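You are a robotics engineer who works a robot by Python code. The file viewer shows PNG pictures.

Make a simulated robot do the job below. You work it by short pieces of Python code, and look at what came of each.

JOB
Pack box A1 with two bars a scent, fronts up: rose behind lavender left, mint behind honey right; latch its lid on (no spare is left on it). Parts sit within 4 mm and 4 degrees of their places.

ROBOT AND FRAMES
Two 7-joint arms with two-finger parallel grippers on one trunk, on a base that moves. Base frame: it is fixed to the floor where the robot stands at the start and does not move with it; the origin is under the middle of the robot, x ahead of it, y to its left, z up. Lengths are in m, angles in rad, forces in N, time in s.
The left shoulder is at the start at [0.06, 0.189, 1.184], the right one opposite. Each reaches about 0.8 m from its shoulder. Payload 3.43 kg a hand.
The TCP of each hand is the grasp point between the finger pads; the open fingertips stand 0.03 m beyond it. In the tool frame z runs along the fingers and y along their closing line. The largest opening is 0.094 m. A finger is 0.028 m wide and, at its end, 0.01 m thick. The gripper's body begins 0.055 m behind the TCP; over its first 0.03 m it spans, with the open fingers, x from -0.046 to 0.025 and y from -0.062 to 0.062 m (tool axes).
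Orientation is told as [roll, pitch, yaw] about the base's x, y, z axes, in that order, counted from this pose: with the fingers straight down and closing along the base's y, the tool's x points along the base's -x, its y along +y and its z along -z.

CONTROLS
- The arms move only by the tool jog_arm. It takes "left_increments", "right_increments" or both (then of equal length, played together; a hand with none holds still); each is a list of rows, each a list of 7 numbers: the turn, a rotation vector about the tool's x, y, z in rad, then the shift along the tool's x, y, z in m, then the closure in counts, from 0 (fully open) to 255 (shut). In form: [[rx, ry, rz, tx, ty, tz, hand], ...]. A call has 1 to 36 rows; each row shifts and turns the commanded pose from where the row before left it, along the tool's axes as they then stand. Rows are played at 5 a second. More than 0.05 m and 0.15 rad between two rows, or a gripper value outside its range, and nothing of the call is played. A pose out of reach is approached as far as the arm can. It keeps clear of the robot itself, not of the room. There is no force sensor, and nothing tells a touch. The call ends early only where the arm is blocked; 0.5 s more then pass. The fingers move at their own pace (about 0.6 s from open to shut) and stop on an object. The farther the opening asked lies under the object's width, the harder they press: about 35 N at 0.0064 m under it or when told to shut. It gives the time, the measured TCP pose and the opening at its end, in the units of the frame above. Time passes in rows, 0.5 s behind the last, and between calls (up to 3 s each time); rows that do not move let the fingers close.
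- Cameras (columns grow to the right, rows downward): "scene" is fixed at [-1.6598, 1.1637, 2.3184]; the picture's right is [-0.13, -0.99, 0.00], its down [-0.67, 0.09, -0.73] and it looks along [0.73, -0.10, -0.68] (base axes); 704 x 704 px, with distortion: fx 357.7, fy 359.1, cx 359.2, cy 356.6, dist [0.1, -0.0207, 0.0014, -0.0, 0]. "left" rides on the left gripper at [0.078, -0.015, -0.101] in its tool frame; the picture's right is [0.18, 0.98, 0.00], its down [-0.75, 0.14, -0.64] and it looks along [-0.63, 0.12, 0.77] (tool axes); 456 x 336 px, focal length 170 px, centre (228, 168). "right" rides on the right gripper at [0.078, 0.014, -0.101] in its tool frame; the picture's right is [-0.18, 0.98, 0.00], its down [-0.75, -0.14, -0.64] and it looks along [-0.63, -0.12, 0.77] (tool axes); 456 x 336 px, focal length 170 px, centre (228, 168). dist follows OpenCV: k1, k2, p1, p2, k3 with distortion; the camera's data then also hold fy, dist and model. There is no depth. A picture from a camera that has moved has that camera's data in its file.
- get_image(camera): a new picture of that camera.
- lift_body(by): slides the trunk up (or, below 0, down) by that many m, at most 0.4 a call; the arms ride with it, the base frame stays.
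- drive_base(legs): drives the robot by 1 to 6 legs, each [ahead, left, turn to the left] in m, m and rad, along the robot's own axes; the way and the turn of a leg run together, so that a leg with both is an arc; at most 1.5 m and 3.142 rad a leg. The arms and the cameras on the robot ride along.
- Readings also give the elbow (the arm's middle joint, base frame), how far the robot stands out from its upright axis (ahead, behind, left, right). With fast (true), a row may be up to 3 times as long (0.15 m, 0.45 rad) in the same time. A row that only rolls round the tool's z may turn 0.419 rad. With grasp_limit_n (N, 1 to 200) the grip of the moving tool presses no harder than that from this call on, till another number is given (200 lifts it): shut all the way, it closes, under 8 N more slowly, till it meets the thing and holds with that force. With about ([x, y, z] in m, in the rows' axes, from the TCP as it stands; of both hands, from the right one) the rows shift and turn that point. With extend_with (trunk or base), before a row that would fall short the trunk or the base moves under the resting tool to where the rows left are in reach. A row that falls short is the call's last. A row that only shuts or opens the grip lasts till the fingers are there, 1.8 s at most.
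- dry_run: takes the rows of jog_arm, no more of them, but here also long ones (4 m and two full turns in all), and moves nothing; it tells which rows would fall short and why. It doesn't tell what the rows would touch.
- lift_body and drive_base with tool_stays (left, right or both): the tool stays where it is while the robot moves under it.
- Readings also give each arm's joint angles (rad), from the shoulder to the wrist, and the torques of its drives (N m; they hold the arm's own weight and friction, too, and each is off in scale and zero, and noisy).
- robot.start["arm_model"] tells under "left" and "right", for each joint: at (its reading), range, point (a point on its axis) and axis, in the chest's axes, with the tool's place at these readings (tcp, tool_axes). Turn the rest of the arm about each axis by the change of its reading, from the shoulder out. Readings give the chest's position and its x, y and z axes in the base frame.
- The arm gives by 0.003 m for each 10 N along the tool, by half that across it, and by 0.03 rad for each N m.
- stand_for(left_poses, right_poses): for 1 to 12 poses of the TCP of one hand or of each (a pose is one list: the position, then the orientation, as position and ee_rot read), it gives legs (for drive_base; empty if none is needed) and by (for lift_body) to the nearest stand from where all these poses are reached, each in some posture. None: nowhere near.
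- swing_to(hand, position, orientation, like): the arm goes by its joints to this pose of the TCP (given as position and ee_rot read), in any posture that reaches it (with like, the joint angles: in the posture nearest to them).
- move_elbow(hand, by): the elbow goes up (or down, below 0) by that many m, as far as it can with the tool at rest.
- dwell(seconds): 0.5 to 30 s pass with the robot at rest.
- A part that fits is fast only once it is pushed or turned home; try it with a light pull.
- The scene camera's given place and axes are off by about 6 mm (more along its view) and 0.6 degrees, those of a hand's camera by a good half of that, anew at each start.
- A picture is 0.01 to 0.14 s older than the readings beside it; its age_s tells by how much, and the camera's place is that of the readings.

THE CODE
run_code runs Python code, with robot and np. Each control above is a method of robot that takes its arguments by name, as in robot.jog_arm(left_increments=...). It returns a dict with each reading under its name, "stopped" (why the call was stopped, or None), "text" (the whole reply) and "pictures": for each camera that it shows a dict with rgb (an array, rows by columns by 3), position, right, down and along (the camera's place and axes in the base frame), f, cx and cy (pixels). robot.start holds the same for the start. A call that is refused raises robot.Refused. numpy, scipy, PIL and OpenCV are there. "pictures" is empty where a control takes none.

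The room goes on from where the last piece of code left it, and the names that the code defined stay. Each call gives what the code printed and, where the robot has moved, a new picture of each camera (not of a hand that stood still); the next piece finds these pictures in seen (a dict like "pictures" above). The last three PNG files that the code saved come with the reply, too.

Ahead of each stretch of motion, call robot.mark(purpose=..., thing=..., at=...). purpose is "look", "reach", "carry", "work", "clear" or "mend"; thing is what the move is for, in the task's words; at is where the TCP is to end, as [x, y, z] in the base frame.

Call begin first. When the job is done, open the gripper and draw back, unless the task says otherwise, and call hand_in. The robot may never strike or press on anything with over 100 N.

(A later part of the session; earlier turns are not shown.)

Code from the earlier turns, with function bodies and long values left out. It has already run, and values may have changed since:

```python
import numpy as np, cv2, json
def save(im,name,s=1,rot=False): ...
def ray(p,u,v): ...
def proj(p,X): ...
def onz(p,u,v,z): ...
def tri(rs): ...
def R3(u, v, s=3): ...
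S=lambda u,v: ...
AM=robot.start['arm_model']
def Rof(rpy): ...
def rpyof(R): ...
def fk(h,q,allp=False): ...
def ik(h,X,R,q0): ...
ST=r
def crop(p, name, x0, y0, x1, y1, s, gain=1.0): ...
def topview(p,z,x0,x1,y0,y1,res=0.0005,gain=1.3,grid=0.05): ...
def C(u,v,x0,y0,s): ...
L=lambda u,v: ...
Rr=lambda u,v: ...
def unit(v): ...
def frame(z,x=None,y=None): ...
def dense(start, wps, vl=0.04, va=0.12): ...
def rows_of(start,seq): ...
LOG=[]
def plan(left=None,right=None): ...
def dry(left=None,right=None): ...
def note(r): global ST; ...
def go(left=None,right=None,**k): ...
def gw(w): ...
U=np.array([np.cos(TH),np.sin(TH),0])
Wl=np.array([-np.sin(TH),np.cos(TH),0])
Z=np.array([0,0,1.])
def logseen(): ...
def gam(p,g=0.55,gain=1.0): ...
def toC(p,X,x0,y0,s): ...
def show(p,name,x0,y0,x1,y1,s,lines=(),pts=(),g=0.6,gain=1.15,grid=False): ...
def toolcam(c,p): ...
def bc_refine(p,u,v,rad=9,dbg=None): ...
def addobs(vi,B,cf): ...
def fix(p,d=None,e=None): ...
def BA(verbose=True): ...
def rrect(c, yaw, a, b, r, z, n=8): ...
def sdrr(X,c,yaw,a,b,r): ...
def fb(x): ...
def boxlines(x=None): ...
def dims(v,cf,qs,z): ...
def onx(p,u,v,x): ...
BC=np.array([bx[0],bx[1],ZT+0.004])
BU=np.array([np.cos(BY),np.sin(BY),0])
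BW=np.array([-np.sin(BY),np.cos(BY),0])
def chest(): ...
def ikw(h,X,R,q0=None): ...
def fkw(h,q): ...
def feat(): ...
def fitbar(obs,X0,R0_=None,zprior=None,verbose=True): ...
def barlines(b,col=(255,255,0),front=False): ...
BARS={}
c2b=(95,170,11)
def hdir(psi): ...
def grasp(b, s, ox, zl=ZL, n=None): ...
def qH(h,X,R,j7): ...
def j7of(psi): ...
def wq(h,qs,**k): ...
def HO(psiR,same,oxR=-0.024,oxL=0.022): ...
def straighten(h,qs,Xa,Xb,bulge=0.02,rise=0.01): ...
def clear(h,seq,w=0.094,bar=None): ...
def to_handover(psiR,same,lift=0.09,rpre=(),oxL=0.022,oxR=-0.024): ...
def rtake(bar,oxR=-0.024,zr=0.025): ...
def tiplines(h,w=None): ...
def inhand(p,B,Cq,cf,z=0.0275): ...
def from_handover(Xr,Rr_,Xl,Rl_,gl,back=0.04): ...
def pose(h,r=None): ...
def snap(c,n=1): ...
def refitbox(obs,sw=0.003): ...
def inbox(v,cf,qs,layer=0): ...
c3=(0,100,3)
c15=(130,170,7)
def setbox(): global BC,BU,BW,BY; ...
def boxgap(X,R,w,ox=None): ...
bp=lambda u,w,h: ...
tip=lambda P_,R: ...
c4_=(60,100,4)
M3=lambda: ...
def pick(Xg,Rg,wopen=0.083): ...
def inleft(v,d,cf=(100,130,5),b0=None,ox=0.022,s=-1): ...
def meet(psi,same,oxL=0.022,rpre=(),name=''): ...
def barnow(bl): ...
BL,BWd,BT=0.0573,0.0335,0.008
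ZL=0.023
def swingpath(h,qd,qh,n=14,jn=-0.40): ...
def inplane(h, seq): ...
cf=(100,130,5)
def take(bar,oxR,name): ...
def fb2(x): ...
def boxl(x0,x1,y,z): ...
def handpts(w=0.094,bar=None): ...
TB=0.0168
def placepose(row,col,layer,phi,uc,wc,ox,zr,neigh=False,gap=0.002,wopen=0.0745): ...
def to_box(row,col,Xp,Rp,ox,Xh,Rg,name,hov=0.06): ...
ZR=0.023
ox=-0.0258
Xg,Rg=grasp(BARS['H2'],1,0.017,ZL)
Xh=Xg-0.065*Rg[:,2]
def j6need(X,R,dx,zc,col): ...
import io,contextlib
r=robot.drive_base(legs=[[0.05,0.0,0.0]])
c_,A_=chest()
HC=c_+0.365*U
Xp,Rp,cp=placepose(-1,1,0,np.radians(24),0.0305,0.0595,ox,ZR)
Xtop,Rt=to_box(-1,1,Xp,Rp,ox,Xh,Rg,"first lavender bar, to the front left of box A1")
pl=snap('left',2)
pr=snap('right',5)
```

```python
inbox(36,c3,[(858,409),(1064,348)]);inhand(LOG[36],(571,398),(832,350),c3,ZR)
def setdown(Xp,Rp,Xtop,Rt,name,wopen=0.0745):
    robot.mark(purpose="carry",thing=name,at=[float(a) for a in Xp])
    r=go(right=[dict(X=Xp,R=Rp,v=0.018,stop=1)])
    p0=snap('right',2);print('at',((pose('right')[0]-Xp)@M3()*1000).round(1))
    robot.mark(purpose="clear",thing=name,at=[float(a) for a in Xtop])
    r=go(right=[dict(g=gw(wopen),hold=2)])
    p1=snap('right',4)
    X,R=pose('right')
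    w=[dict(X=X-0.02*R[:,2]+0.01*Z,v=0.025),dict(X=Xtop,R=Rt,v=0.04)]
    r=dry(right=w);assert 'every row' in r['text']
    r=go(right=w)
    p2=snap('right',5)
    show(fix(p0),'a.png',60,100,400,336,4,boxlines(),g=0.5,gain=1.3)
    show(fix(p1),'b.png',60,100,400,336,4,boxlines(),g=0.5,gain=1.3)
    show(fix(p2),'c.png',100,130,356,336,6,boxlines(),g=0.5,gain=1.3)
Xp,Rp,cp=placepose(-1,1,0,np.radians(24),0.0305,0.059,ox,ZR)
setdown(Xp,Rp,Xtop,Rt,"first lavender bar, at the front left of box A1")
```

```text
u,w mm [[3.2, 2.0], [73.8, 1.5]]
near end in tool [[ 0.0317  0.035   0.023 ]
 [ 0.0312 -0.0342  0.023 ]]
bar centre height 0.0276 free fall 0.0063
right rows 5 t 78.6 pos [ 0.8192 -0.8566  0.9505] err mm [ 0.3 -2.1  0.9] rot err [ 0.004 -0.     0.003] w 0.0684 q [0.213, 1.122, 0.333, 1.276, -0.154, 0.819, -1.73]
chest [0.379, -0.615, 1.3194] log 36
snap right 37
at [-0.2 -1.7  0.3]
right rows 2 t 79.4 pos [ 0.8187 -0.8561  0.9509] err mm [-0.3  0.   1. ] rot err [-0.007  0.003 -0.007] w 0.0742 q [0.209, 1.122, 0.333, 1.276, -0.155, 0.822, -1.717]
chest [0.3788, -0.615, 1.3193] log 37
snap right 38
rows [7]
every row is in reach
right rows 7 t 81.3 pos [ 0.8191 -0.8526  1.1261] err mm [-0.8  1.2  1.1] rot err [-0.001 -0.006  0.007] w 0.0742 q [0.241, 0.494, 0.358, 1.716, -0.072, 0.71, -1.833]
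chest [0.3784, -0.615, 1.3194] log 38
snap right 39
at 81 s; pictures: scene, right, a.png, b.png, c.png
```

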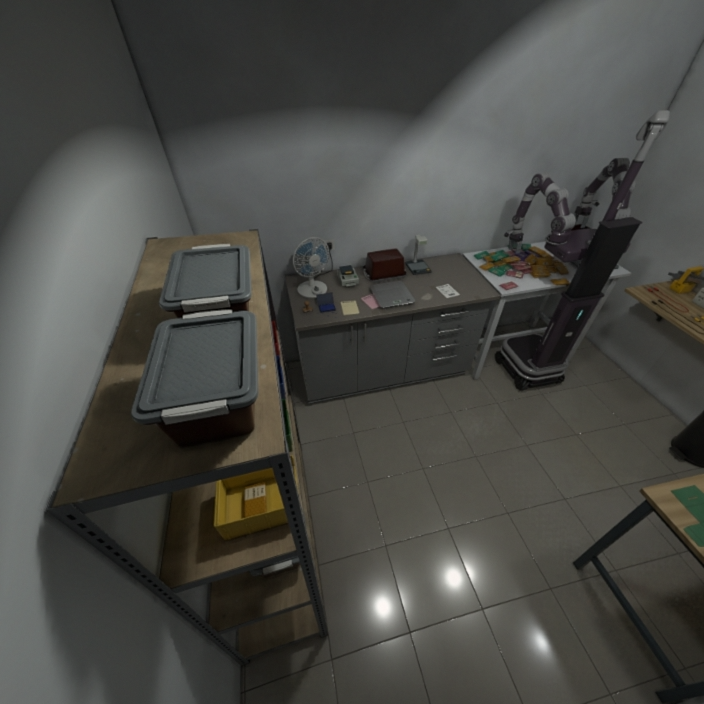

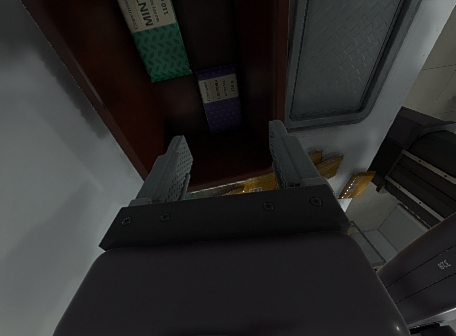

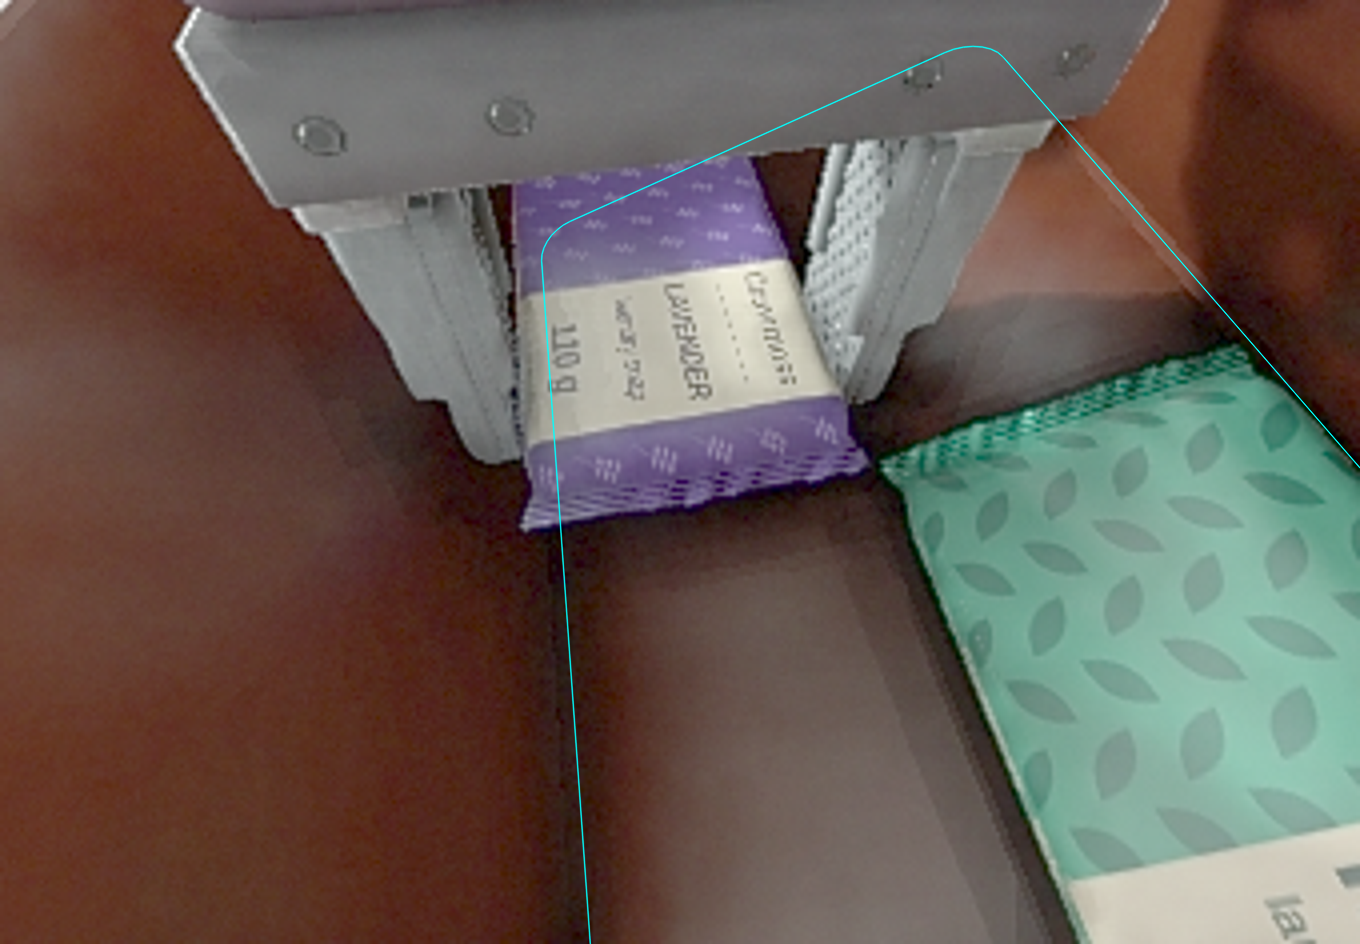

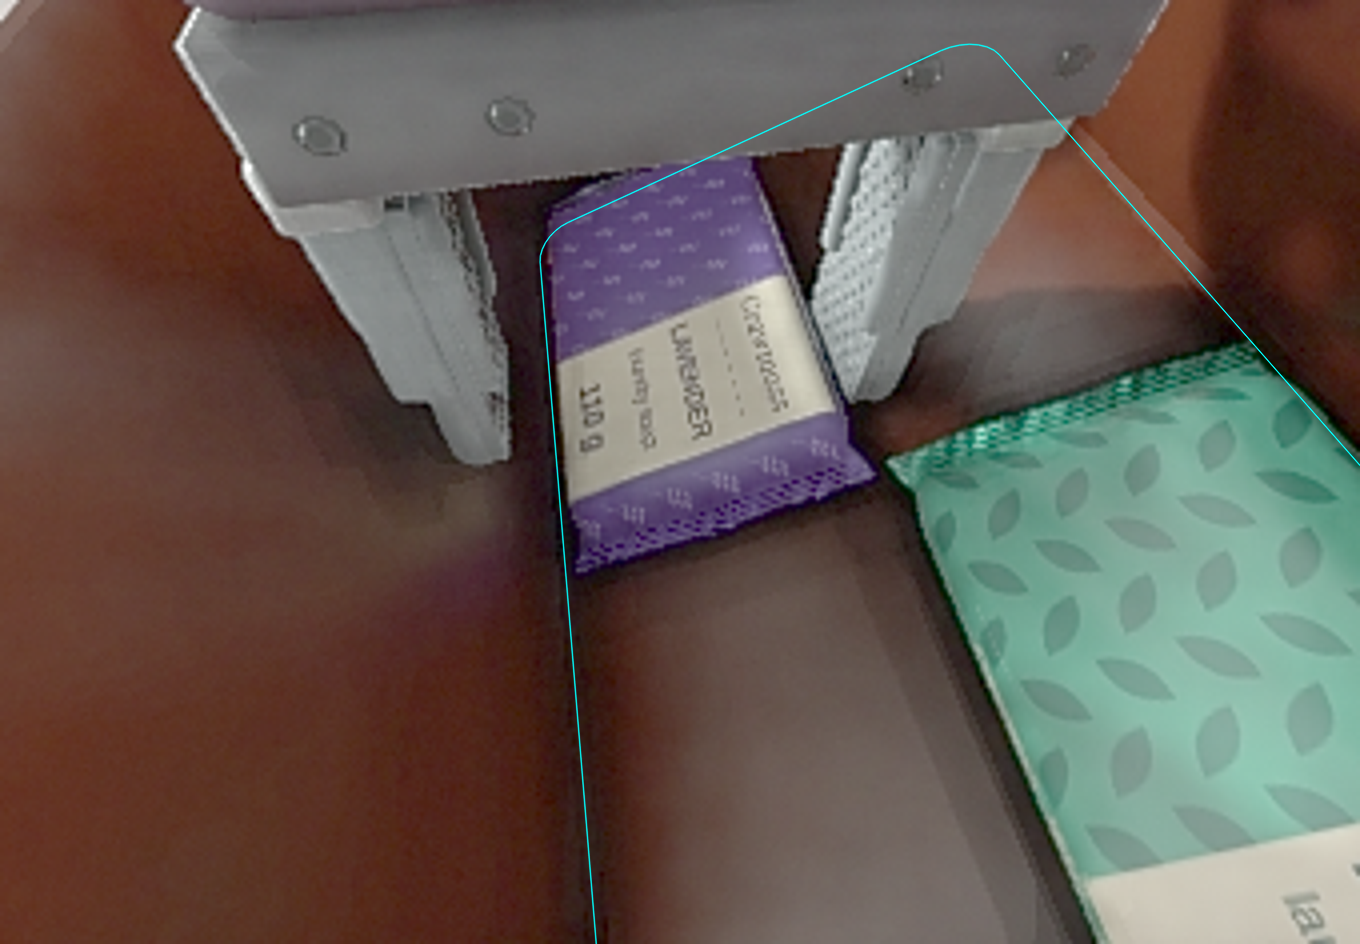

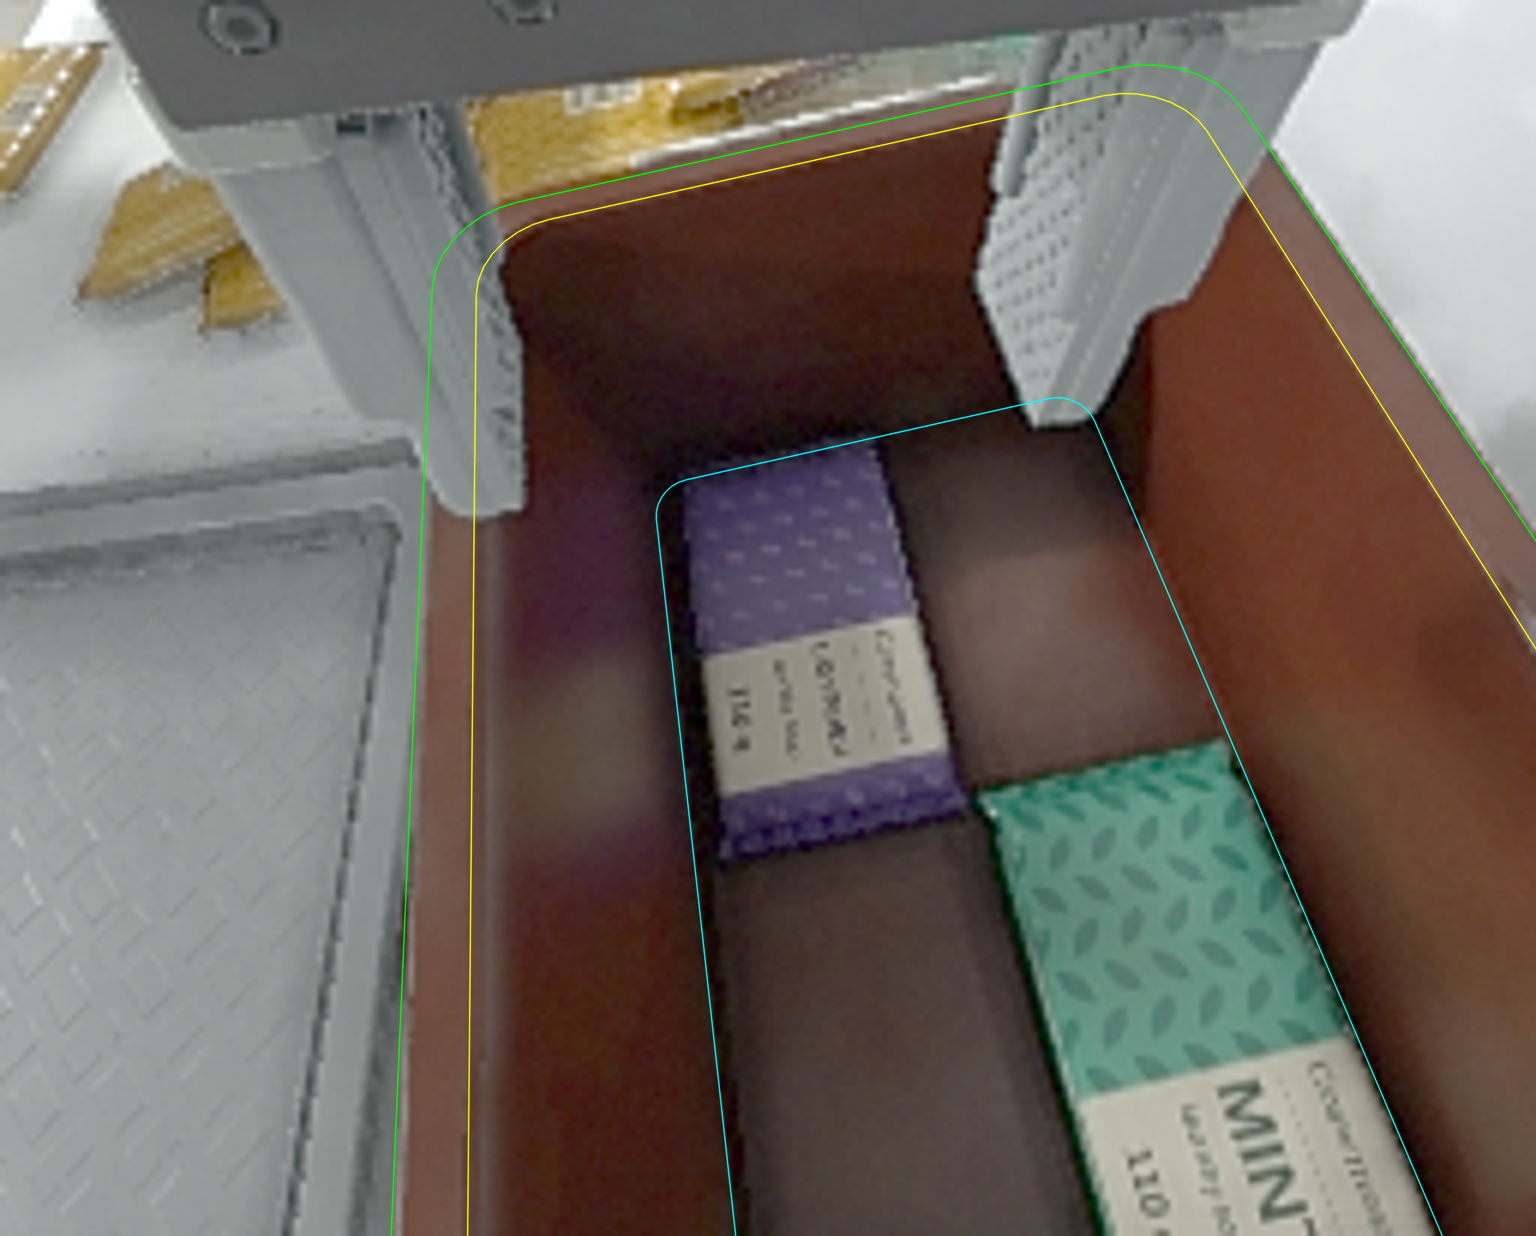

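```python
inbox(38,c4_,[(576,578),(879,476),(885,462),(1262,342)]);c39=(100,130,6);inbox(39,c39,[(683,478),(878,437),(969,806),(720,860),(975,792),(1228,740)])
c35=(130,160,7)
BARS['H2']=fitbar([(15,c15,dict(A=(1368,245),B=(1188,1010),D=(1000,140),a=(1296,445),b=(1238,652),c=(1083,577),d=(1150,385))),(35,c35,dict(D=(535,207),A=(900,255),B=(826,1088),C=(293,950),a=(852,460),b=(826,690),c=(674,657),d=(711,435)))],*BARS['H2'])
def pick(Xg,Rg,name,wopen=0.081,lift=0.022):
    robot.mark(purpose="reach",thing=name,at=[float(a) for a in Xg])
    r=go(left=[dict(X=Xg-0.03*Rg[:,2],R=Rg,g=gw(wopen),v=0.025),dict(X=Xg,v=0.018,stop=1),dict(hold=1),dict(g=255,hold=1),dict(hold=1)],grasp_limit_n=200)
    assert 0.064<r['left_gripper_width']<0.0705
    robot.mark(purpose="carry",thing=name,at=[float(a) for a in Xg-lift*Rg[:,2]])
    X,R=pose('left')
    r=go(left=[dict(X=X-lift*R[:,2],v=0.011)])
    p=snap('left',2)
    show(fix(p),'a.png',100,130,360,336,5,g=0.8)
Xg,Rg=grasp(BARS['H2'],1,0.019,0.0245);print(Xg,pose('left')[1].T@(Xg-pose('left')[0]))
pick(Xg,Rg,"first honey bar",0.079)
```

```text
u,w mm [[-70.5, 0.3], [1.3, 0.3], [3.5, 2.6], [75.3, 1.1]]
u,w mm [[-65.3, 114.9], [3.4, 113.9], [0.9, 0.8], [-69.0, 1.3], [3.5, 3.7], [74.6, 2.6]]
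c [ 0.6764 -0.3257  0.9457] x [-0.064  0.992 -0.109] y [-0.977 -0.039  0.212] n [0.206 0.12  0.971] sd [0.3 0.5 1.1] [1.1 1.6 0.5] res 1.8 0.79
[ 0.6826 -0.3416  0.9716] [-0.002   0.0001  0.0617]
left rows 8 t 83.1 pos [ 0.682  -0.3395  0.9741] err mm [-0.6  2.1  2.5] rot err [-0.005 -0.006 -0.003] w 0.0679 q [0.222, 0.874, 0.347, 1.892, 0.209, 0.265, -2.059]
chest [0.3784, -0.6139, 1.3188] log 39
left rows 4 t 84.9 pos [ 0.6856 -0.3399  0.9922] err mm [-0.8 -3.1 -3.3] rot err [-0.002  0.003  0.002] w 0.0679 q [0.223, 0.822, 0.328, 1.922, 0.178, 0.309, -2.028]
chest [0.3779, -0.6142, 1.3195] log 39
snap left 40
at 85 s; pictures: scene, left, a.png
```

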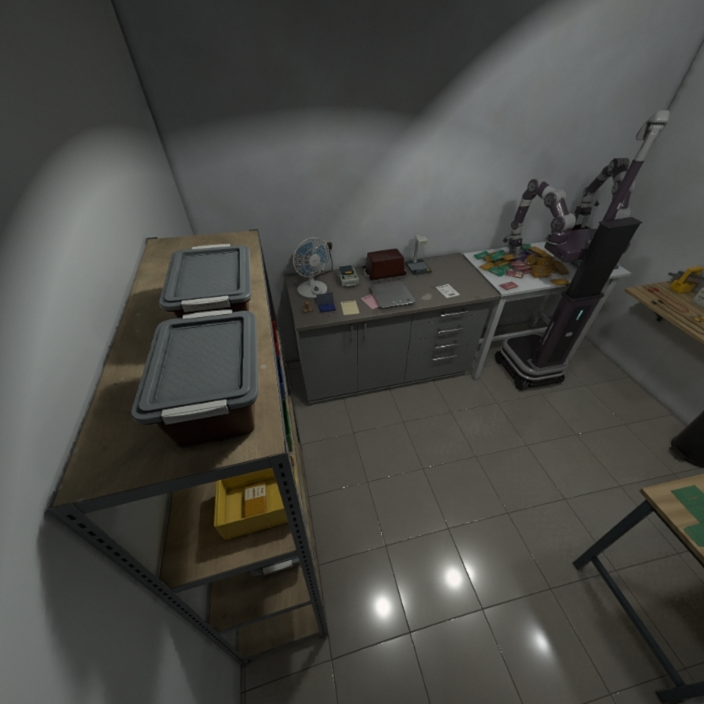

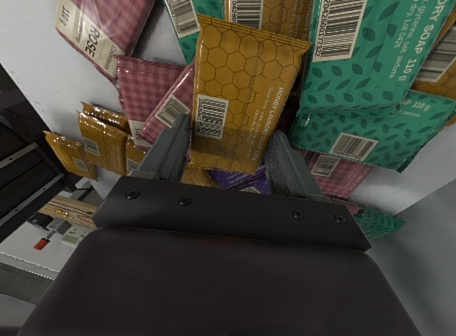

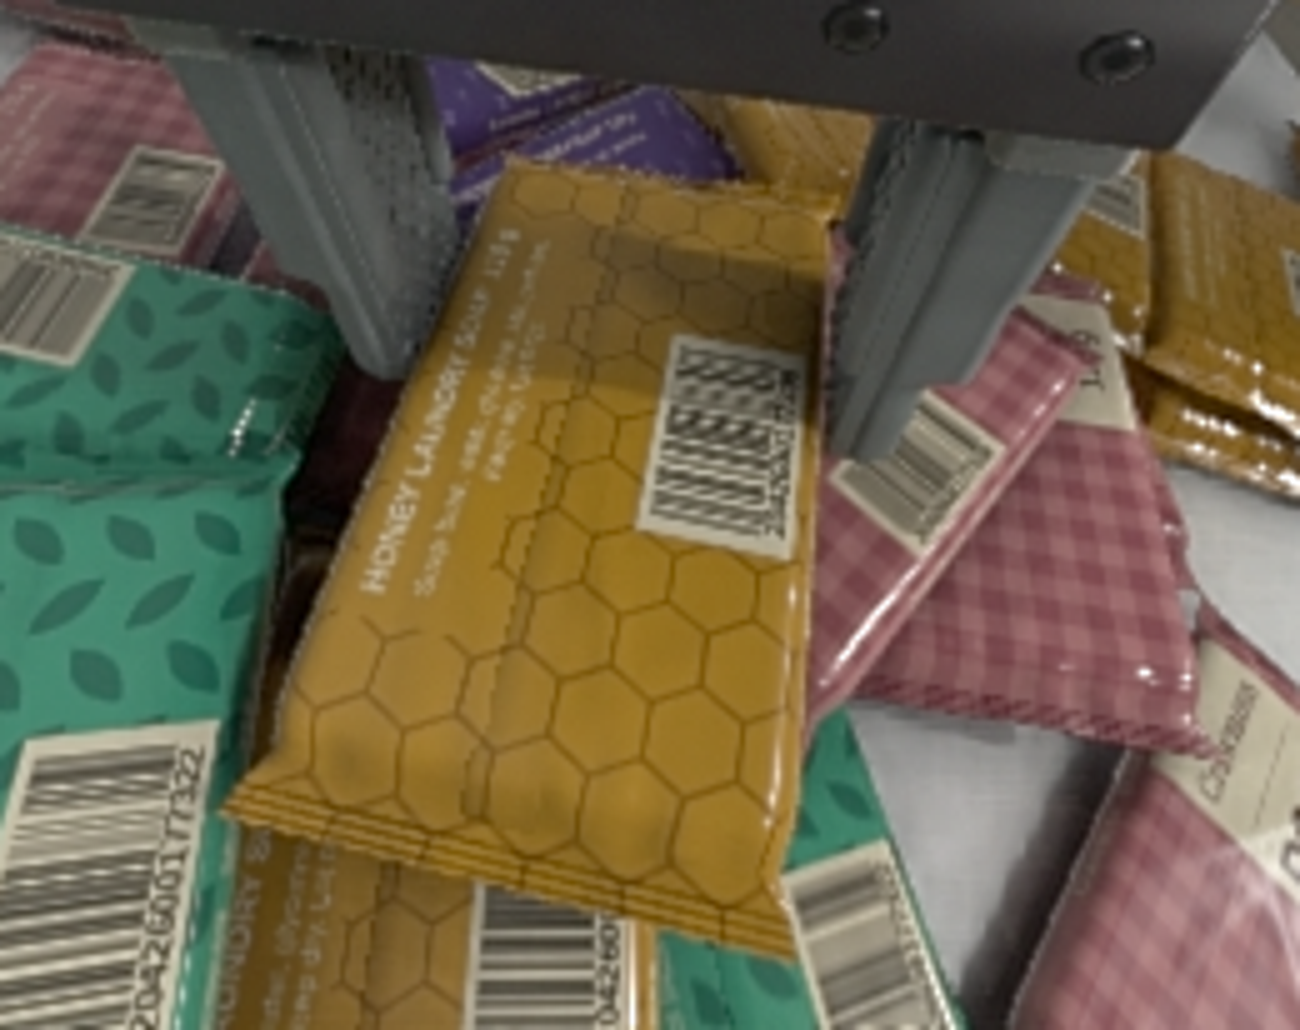

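```python
bl=inleft(40,dict(D=(505,153),A=(848,195),B=(800,962),C=(220,812),a=(810,352),b=(790,561),c=(636,527),d=(674,334)),ox=0.019,s=1)
def to_handover(psiR,same,oxL,oxR=-0.026,lift=0.06):
    XL,RL,XR,RR,jl,jr=HO(psiR,same,oxR,oxL)
    X,R=pose('left');Xu2=X+lift*Z
    qd,_=ikw('left',Xu2,R);qs=straighten('left',swingpath('left',qd,qH('left',XL,RL,jl)),Xu2,XL,0.03)
    wl=wq('left',qs);wl[-1].update(X=XL,R=RL);wl[0]['v']=0.03
    X,R=pose('right')
    qd,_=ikw('right',X,R);XP=XR-0.05*Wl;qr=straighten('right',swingpath('right',qd,qH('right',XP,RR,jr)),X,XP)
    wr=wq('right',qr[1:]);wr[-1].update(X=XP,R=RR)
    for w in wr:w['g']=gw(0.086)
    return wl,wr,qs,qr
def meet(psi,same,bl,name,lift=0.06):
    wl,wr,qs,qr=to_handover(np.radians(psi),same,abs(bl[0][0]),lift=lift)
    print('twist',round(qs[-1][4]+qs[-1][6]-qs[0][4]-qs[0][6],2),round(qr[-1][4]+qr[-1][6]-qr[0][4]-qr[0][6],2),'max j4',max(q[3] for q in qs+qr).round(2),'min j2',min(q[1] for q in qs+qr).round(2))
    st,sq=plan(left=wl,right=wr)
    cl=clear('left',sq['left'],bar=bl[0][0]);cr=clear('right',sq['right'])
    print('left min z',cl[:,0].round(3),'over box',cl[:,1].min().round(3),'right min z over box',cr[:,1].min().round(3),'depth',max(cl[:,2].max(),cr[:,2].max()).round(3))
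    print(inplane('left',sq['left'])[:12],inplane('right',sq['right'])[:12])
    r=dry(left=wl,right=wr);assert 'every row' in r['text'];assert cl[:,1].min()>1.055 and cr[:,1].min()>1.055
    robot.mark(purpose="carry",thing=name+", to the right hand to turn it front up",at=[float(a) for a in wl[-1]['X']])
    r=go(left=wl,right=wr)
    pl,pr=snap('left',2),snap('right',2)
    bar=barnow(bl)
    show(fix(pl),'a.png',100,130,360,336,5,barlines(bar),g=0.8)
    show(fix(pr),'b.png',100,130,360,336,5,barlines(bar,front=True)+tiplines('left'),g=0.8)
    return bar
bar=meet(-110,True,bl,'first honey bar')
```

```text
c [ 0.0179 -0.0007  0.0255] x [ 1.     0.015 -0.014] y [ 0.015 -1.    -0.009] n [-0.014  0.009 -1.   ] sd [0.6 0.3 1.4] [1.9 1.2 0.6] res 3.6 1.42
twist 1.42 1.17 max j4 2.42 min j2 0.23
left min z [0.953 0.979 1.005 1.024 1.04  1.045 1.049 1.054 1.06  1.065 1.069 1.068 1.068 1.068 1.07  1.073 1.078 1.076 1.074 1.074 1.075 1.077 1.08  1.084 1.089 1.095
 1.094 1.092] over box 9.0 right min z over box 1.086 depth 0.495
[(-14.0, -3.1), (-14.0, -3.1), (-12.0, -2.5), (-6.0, -0.8), (1.0, -0.1), (8.0, -0.1), (16.0, -0.1), (22.0, -0.4), (25.0, -1.7), (27.0, -3.9), (28.0, -6.9), (28.0, -10.6)] [(-6.0, -2.3), (1.0, -1.3), (9.0, -0.4), (16.0, -0.0), (24.0, -0.0), (30.0, 0.2), (33.0, 1.5), (33.0, 4.1), (32.0, 7.7), (31.0, 11.8), (29.0, 16.2), (27.0, 21.0)]
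rows [28, 28]
every row is in reach
left rows 28 t 91.0 pos [ 0.7595 -0.5507  1.1623] err mm [ 1.7 -0.6  1.2] rot err [ 0.003  0.001 -0.004] w 0.0679 q [0.115, 1.03, 0.12, 1.995, -1.691, -1.567, 1.218]
right rows 28 t 91.0 pos [ 0.7271 -0.6537  1.1452] err mm [-0.  -1.3 -0.9] rot err [ 0.001 -0.001 -0.006] w 0.0864 q [0.318, 1.066, 0.145, 2.07, -1.876, -1.529, 1.087]
chest [0.378, -0.6138, 1.3182] log 40
snap left 41
snap right 42
at 91 s; pictures: scene, right, left, a.png, b.png
```

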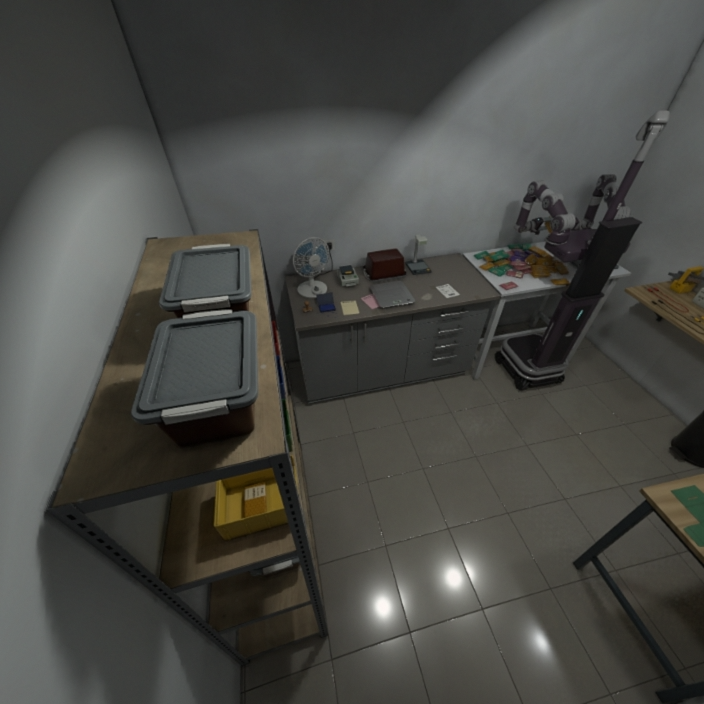

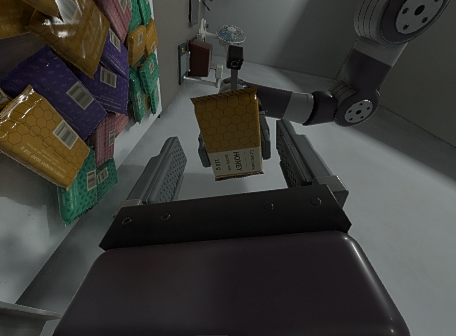

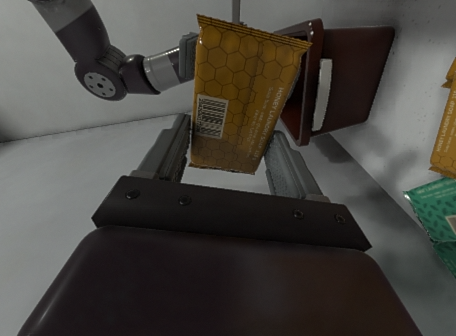

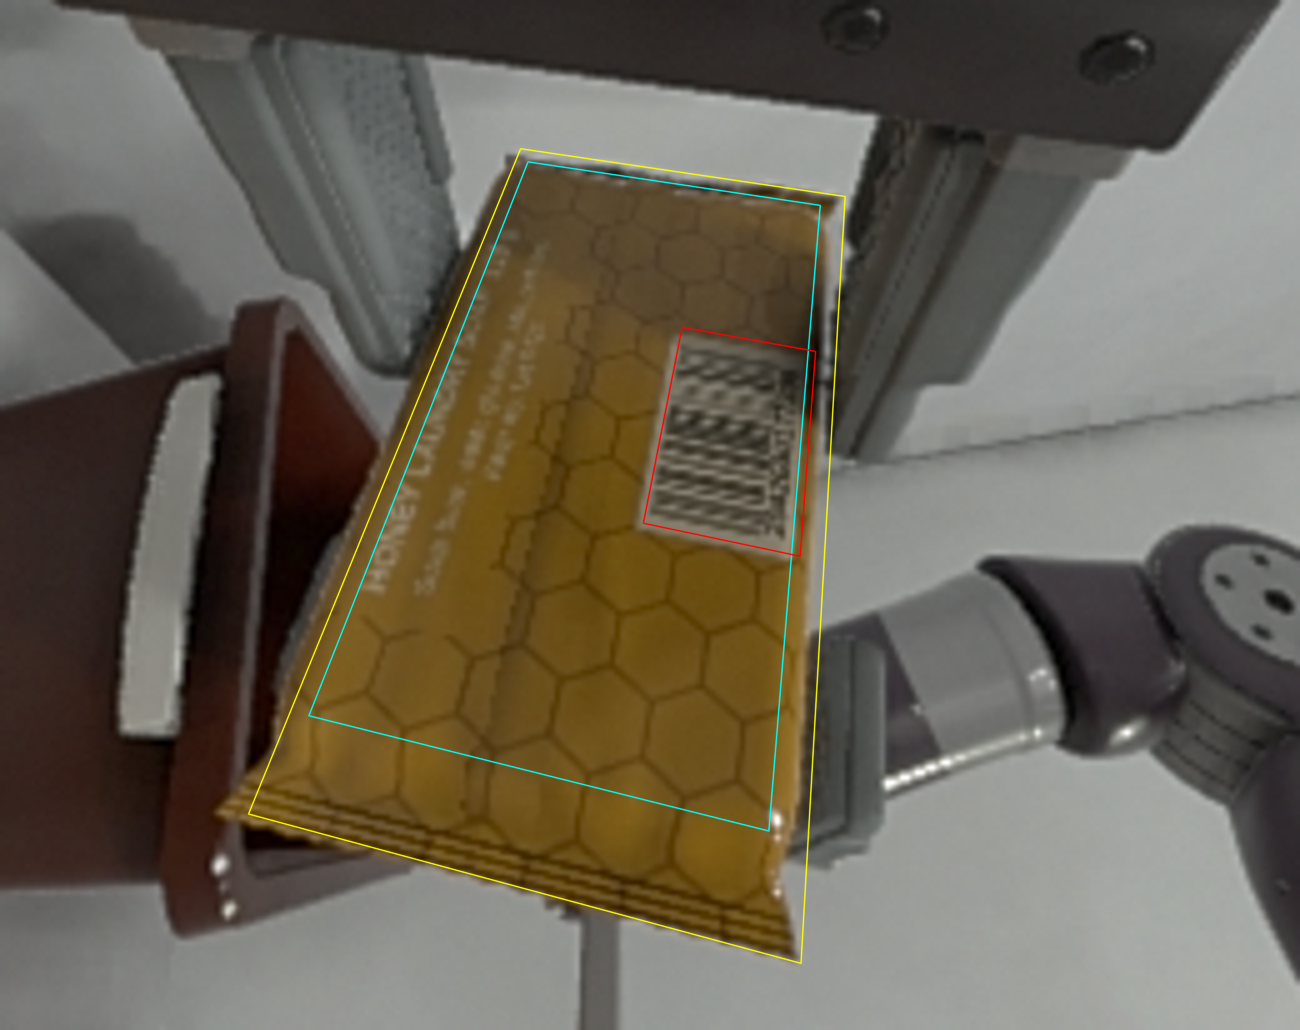

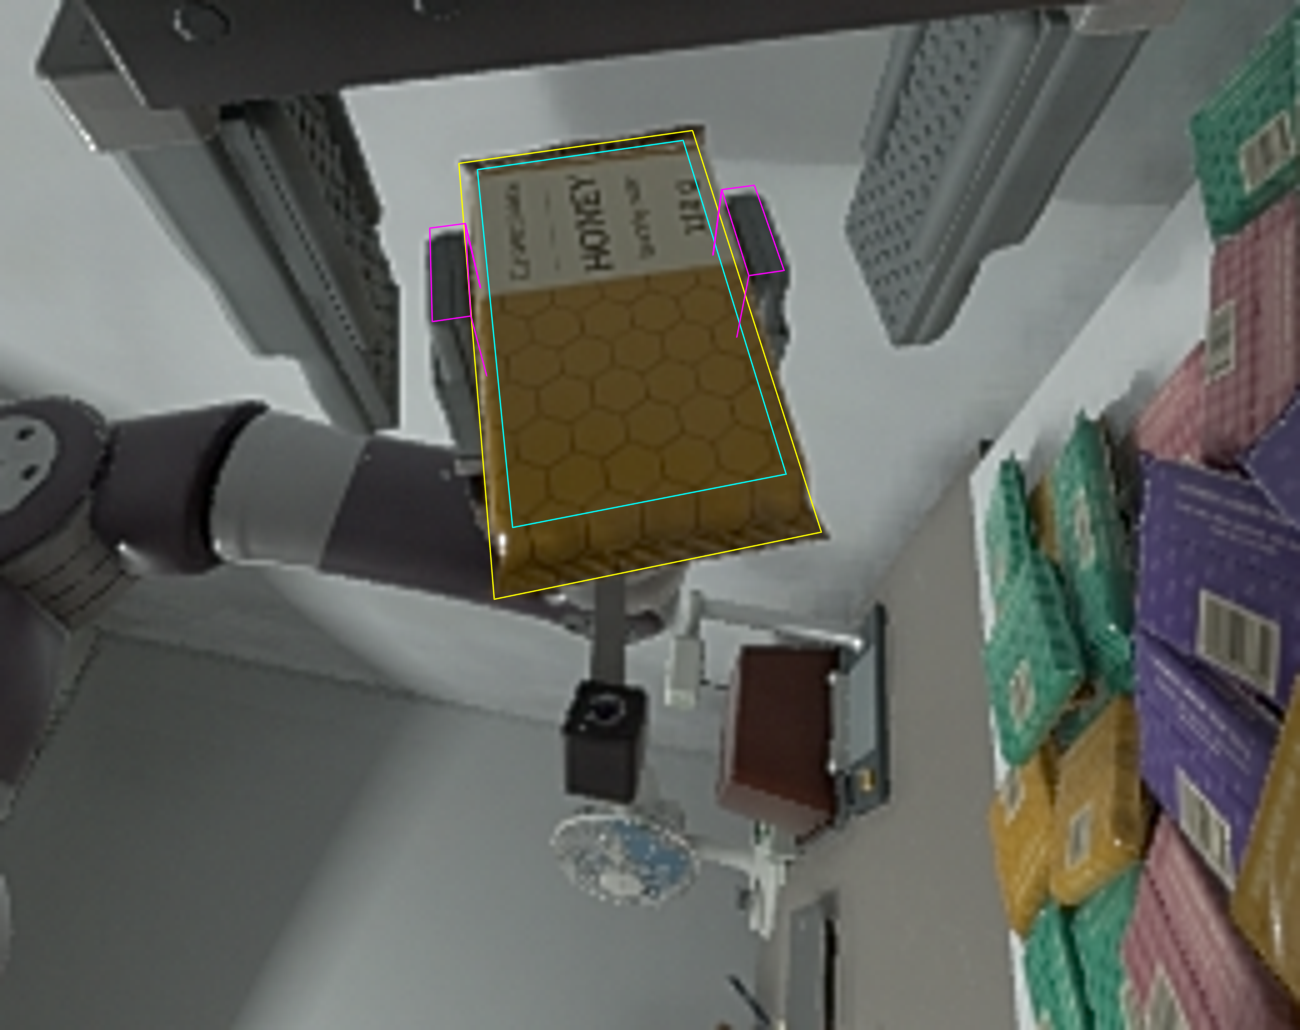

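```python
bar=fitbar([(41,cf,dict(D=(505,153),A=(846,197),B=(798,960),C=(217,812),a=(810,352),b=(790,561),c=(636,527),d=(674,334))),(42,cf,dict(A=(460,163),D=(705,127),B=(494,598),C=(830,537)))],*bar)
XL_,RL_=pose('left');d=RL_.T@(bar[0]-XL_);print('in left',d);d[1]=0;bar=(XL_+RL_@d,bar[1])
ZR=0.025
pr=take(bar,-0.025,'first honey bar')
show(fix(pr),'b.png',150,130,310,270,9,barlines(bar,front=True)+tiplines('right')+tiplines('left'),g=0.7)
BARS['R3']=fitbar([(2,c2b,dict(A=(985,1022),B=(762,660),D=(1250,835),a=(910,857),b=(842,755),c=(927,700),d=(992,792))),(4,(20,170,5),dict(m=(524,648),D=(708,690),A=(530,822))),(0,(0,0,3),dict(m=(1273,558))),
 (35,c35,dict(B=(862,868),D=(965,183),a=(1127,483),b=(1015,620),c=(910,527)))],*BARS['R3'])
show(fix(LOG[35]),'a.png',200,150,400,336,7,barlines(BARS['R3']),g=0.8)
```

```text
c [ 0.7446 -0.5785  1.1546] x [-0.933 -0.079 -0.351] y [-0.349 -0.036  0.936] n [-0.086  0.996  0.006] sd [0.4 0.8 0.3] [1.3 0.4 0.8] res 4.5 1.32
in left [0.0185 0.0003 0.026 ]
move [-0.0013  0.0008  0.047 ] left tcp in right [-0.0435  0.      0.051 ]
rows [6]
every row is in reach
right rows 6 t 93.4 pos [ 0.7242 -0.6058  1.1465] err mm [ 0.5 -0.   0.2] rot err [-0.003 -0.001 -0.001] w 0.0683 q [0.161, 1.052, 0.168, 2.094, -1.721, -1.546, 1.052]
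chest [0.378, -0.6135, 1.3182] log 42
snap right 43
c [ 0.629  -0.3648  0.9313] x [ 0.515  0.836 -0.189] y [-0.814  0.546  0.198] n [0.269 0.052 0.962] sd [0.5 0.4 0.9] [1.4 2.1 0.6] res 3.9 0.99
at 93 s; pictures: scene, right, b.png, a.png
```

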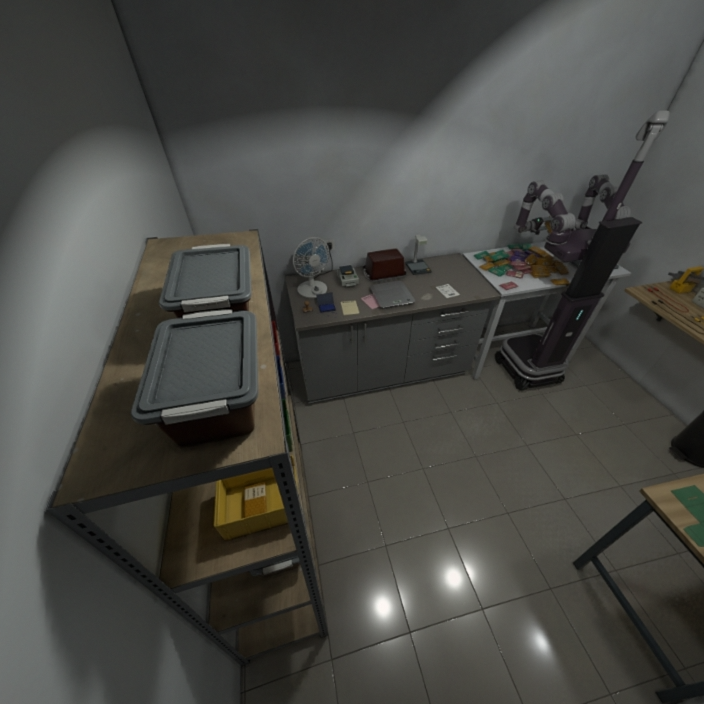

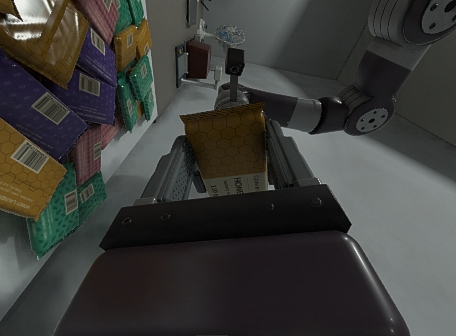

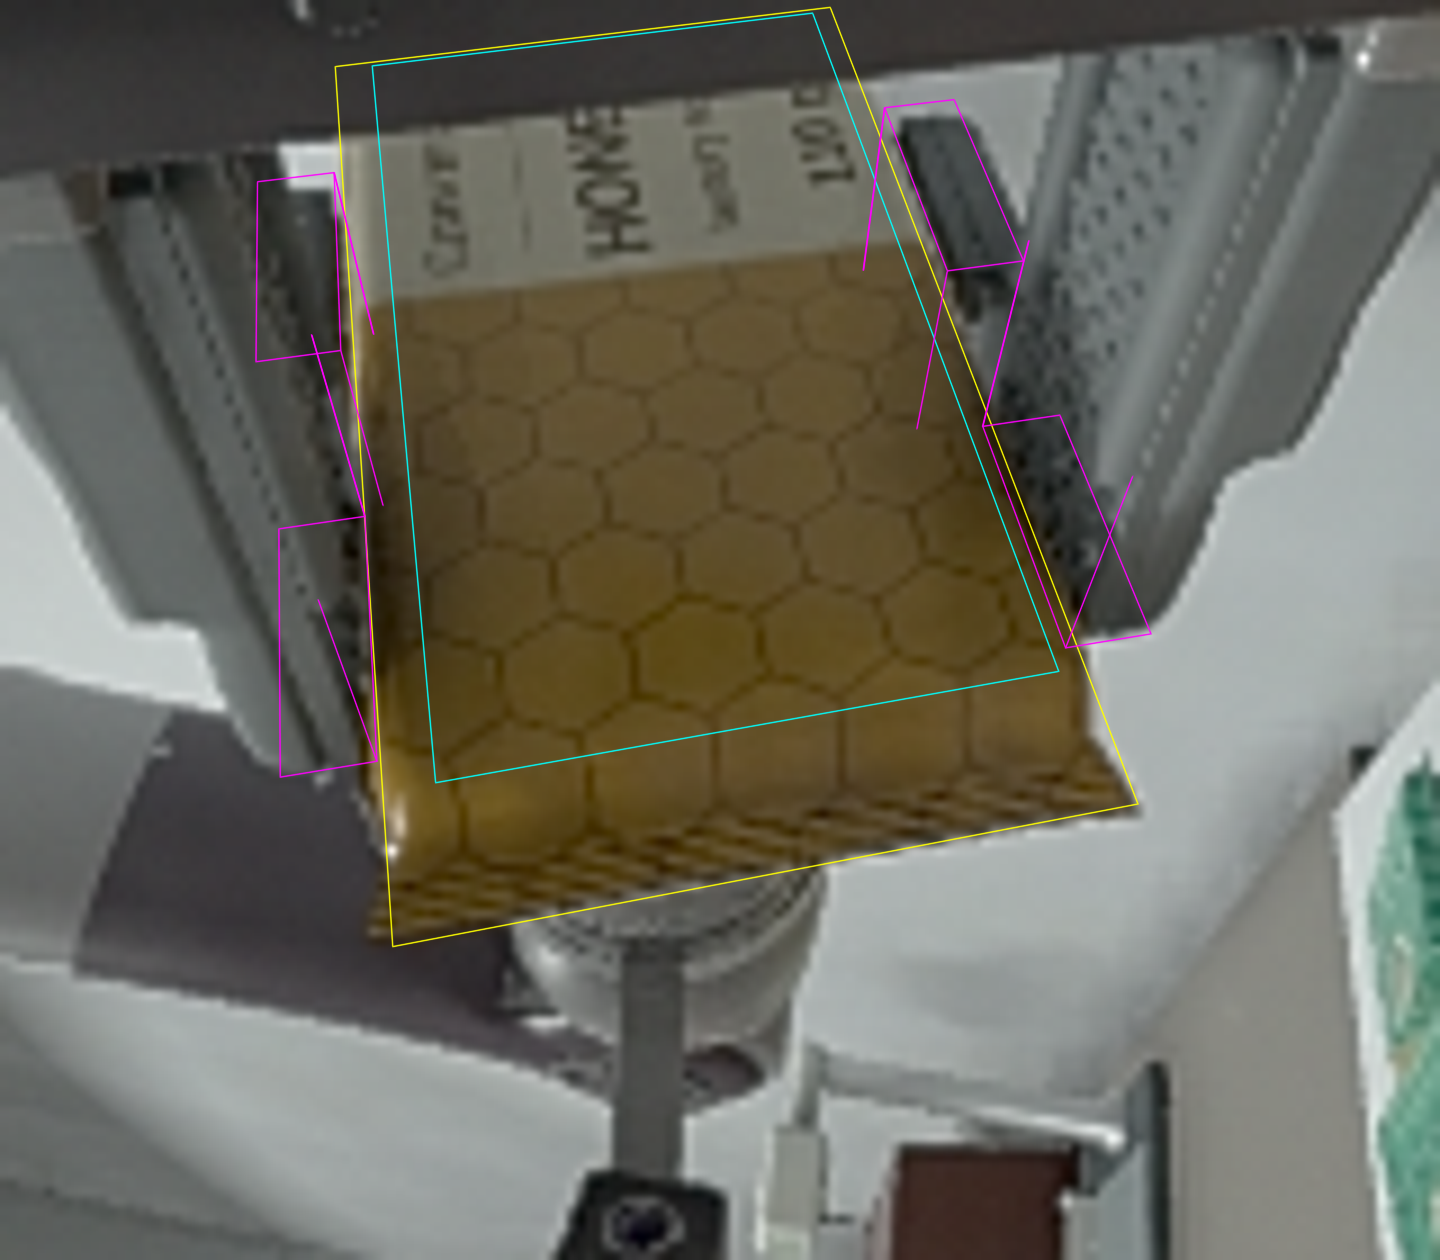

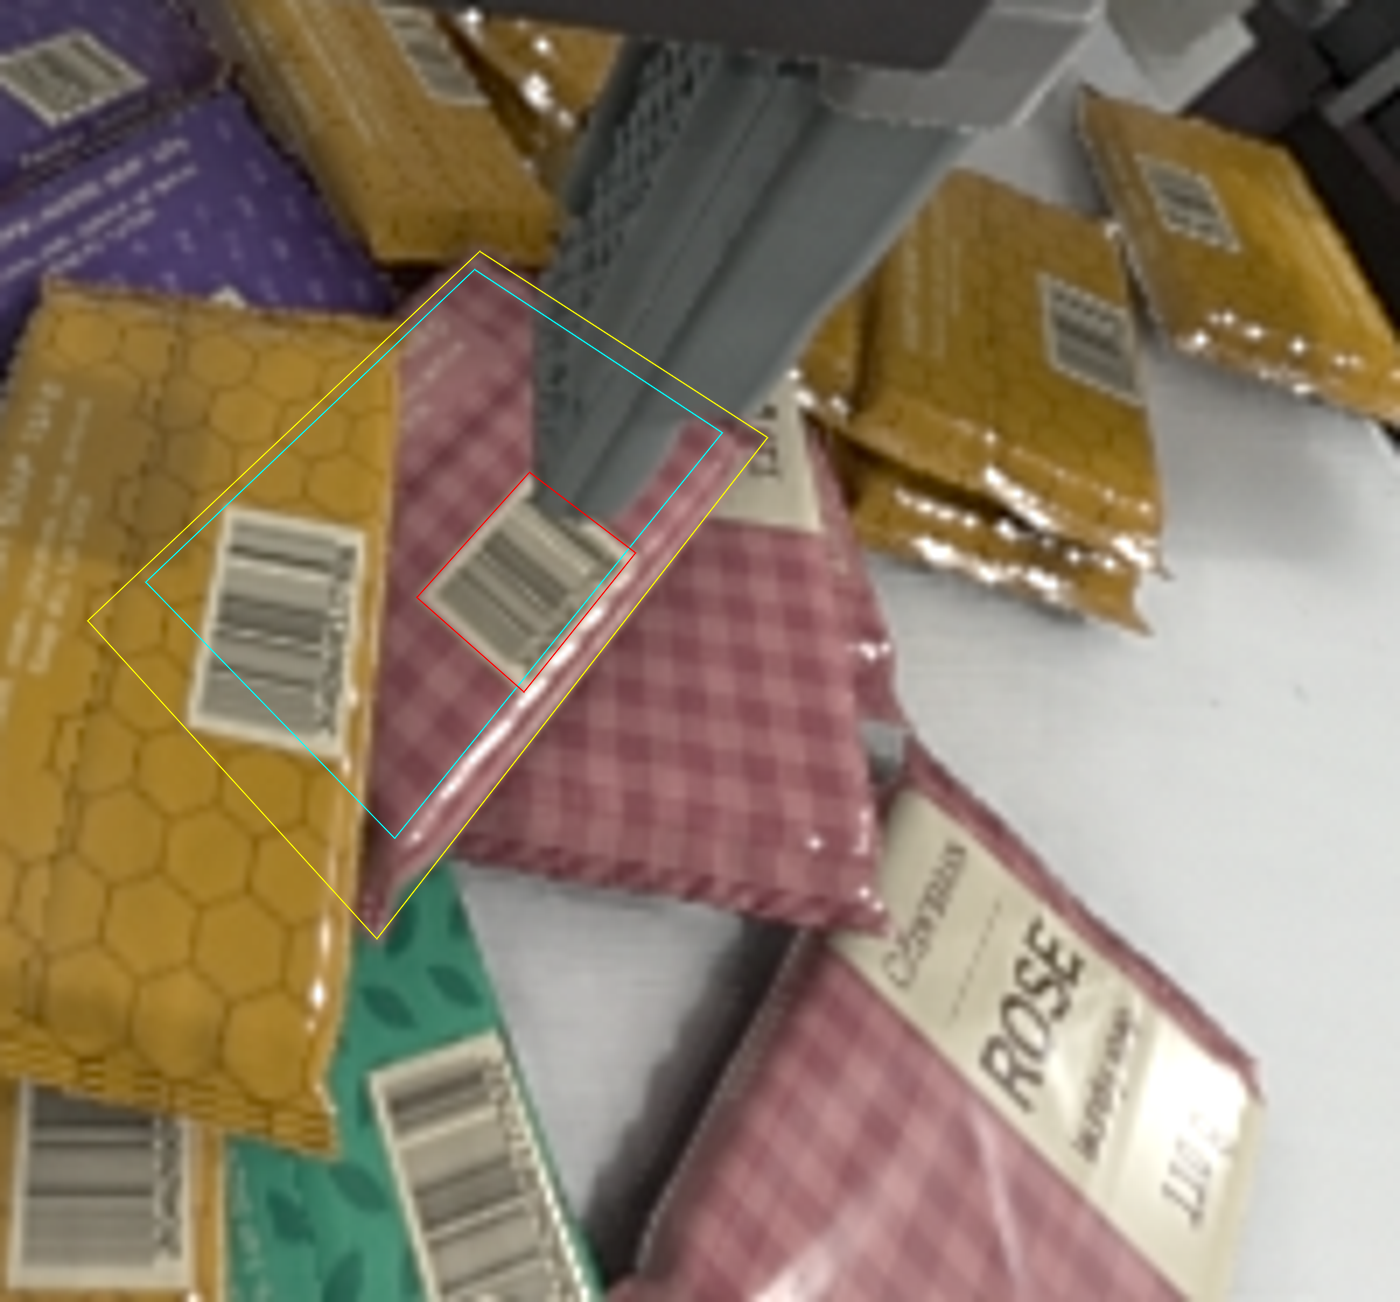

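```python
Pn=inhand(LOG[43],(370,940),(1143,815),(150,130,9),0.025)
ZR=0.025;ox=Pn[:,0].mean()-BL;print(ox)
Xp,Rp,cp=placepose(-1,-1,0,np.radians(21),0.0325,0.059,ox,ZR,True)
Xg,Rg=grasp(BARS['R3'],-1,0.018,ZL);Xh=Xg-0.065*Rg[:,2]
Xtop,Rt=to_box(-1,-1,Xp,Rp,ox,Xh,Rg,"first honey bar, to the front right of box A1",hov=0.04)
pl=snap('left',2);pr=snap('right',5)
show(fix(pl),'a.png',130,160,330,336,7,barlines(BARS['R3']),g=0.8)
show(fix(pr),'b.png',0,100,456,336,3,boxlines()+tiplines('right'),g=0.5,gain=1.3)
```

```text
near end in tool [[ 0.0324  0.0349  0.025 ]
 [ 0.0334 -0.0335  0.025 ]]
-0.02443609194172154
bar centre height 0.0404 free fall 0.0206
end postures [ 0.16  0.57  0.46  1.97 -0.06  0.42  0.78] [ 0.4   0.63  0.22  1.66 -0.1   0.77  1.17]
gaps [[None, None], [None, None], [None, None], [[74.6, 82.3, 126.4], [85.0, 14.6, 126.0]], [[18.8, 78.7, 95.9], [26.8, 11.0, 96.0]], [[15.6, 75.6, 69.0], [23.2, 7.9, 69.6]], [[14.5, 74.5, 59.8], [22.0, 6.8, 60.6]]]
place [[3.3, 48.8, 18.8], [13.3, 2.1, 20.6]] (array([ 0.3609,  1.1111,  0.2908,  1.2674, -0.2051,  0.8173,  1.3059]), np.float64(2.8993004006051463e-06)) (array([ 0.3574,  1.0116,  0.2799,  1.3259, -0.1943,  0.8685,  1.2943]), np.float64(2.566676018682862e-06))
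left min [0.9697 9.     0.3957] right [1.106 1.088 1.092 1.1   1.106 1.115 1.124 1.107 1.097 1.097 1.097 1.098 1.098 1.097 1.096 1.095 1.093 1.092 1.09  1.09  1.09  1.091 1.093 1.093 1.082 1.057
 1.027 0.997 0.97  0.961]
rows [30, 30]
every row is in reach
left rows 30 t 100.2 pos [ 0.6603 -0.3441  1.0126] err mm [-1.6  1.1  0.1] rot err [ 0.001 -0.004  0.009] w 0.0863 q [0.175, 0.579, 0.627, 1.831, -0.061, 0.377, 0.784]
right rows 30 t 100.2 pos [ 0.8331 -0.9207  1.0041] err mm [ 0.6  0.2 -0.6] rot err [ 0.004 -0.001 -0.004] w 0.0683 q [0.354, 1.183, -0.082, 1.553, -0.195, 0.829, 1.304]
chest [0.3778, -0.6139, 1.3187] log 43
snap left 44
snap right 45
at 100 s; pictures: scene, right, left, a.png, b.png
```

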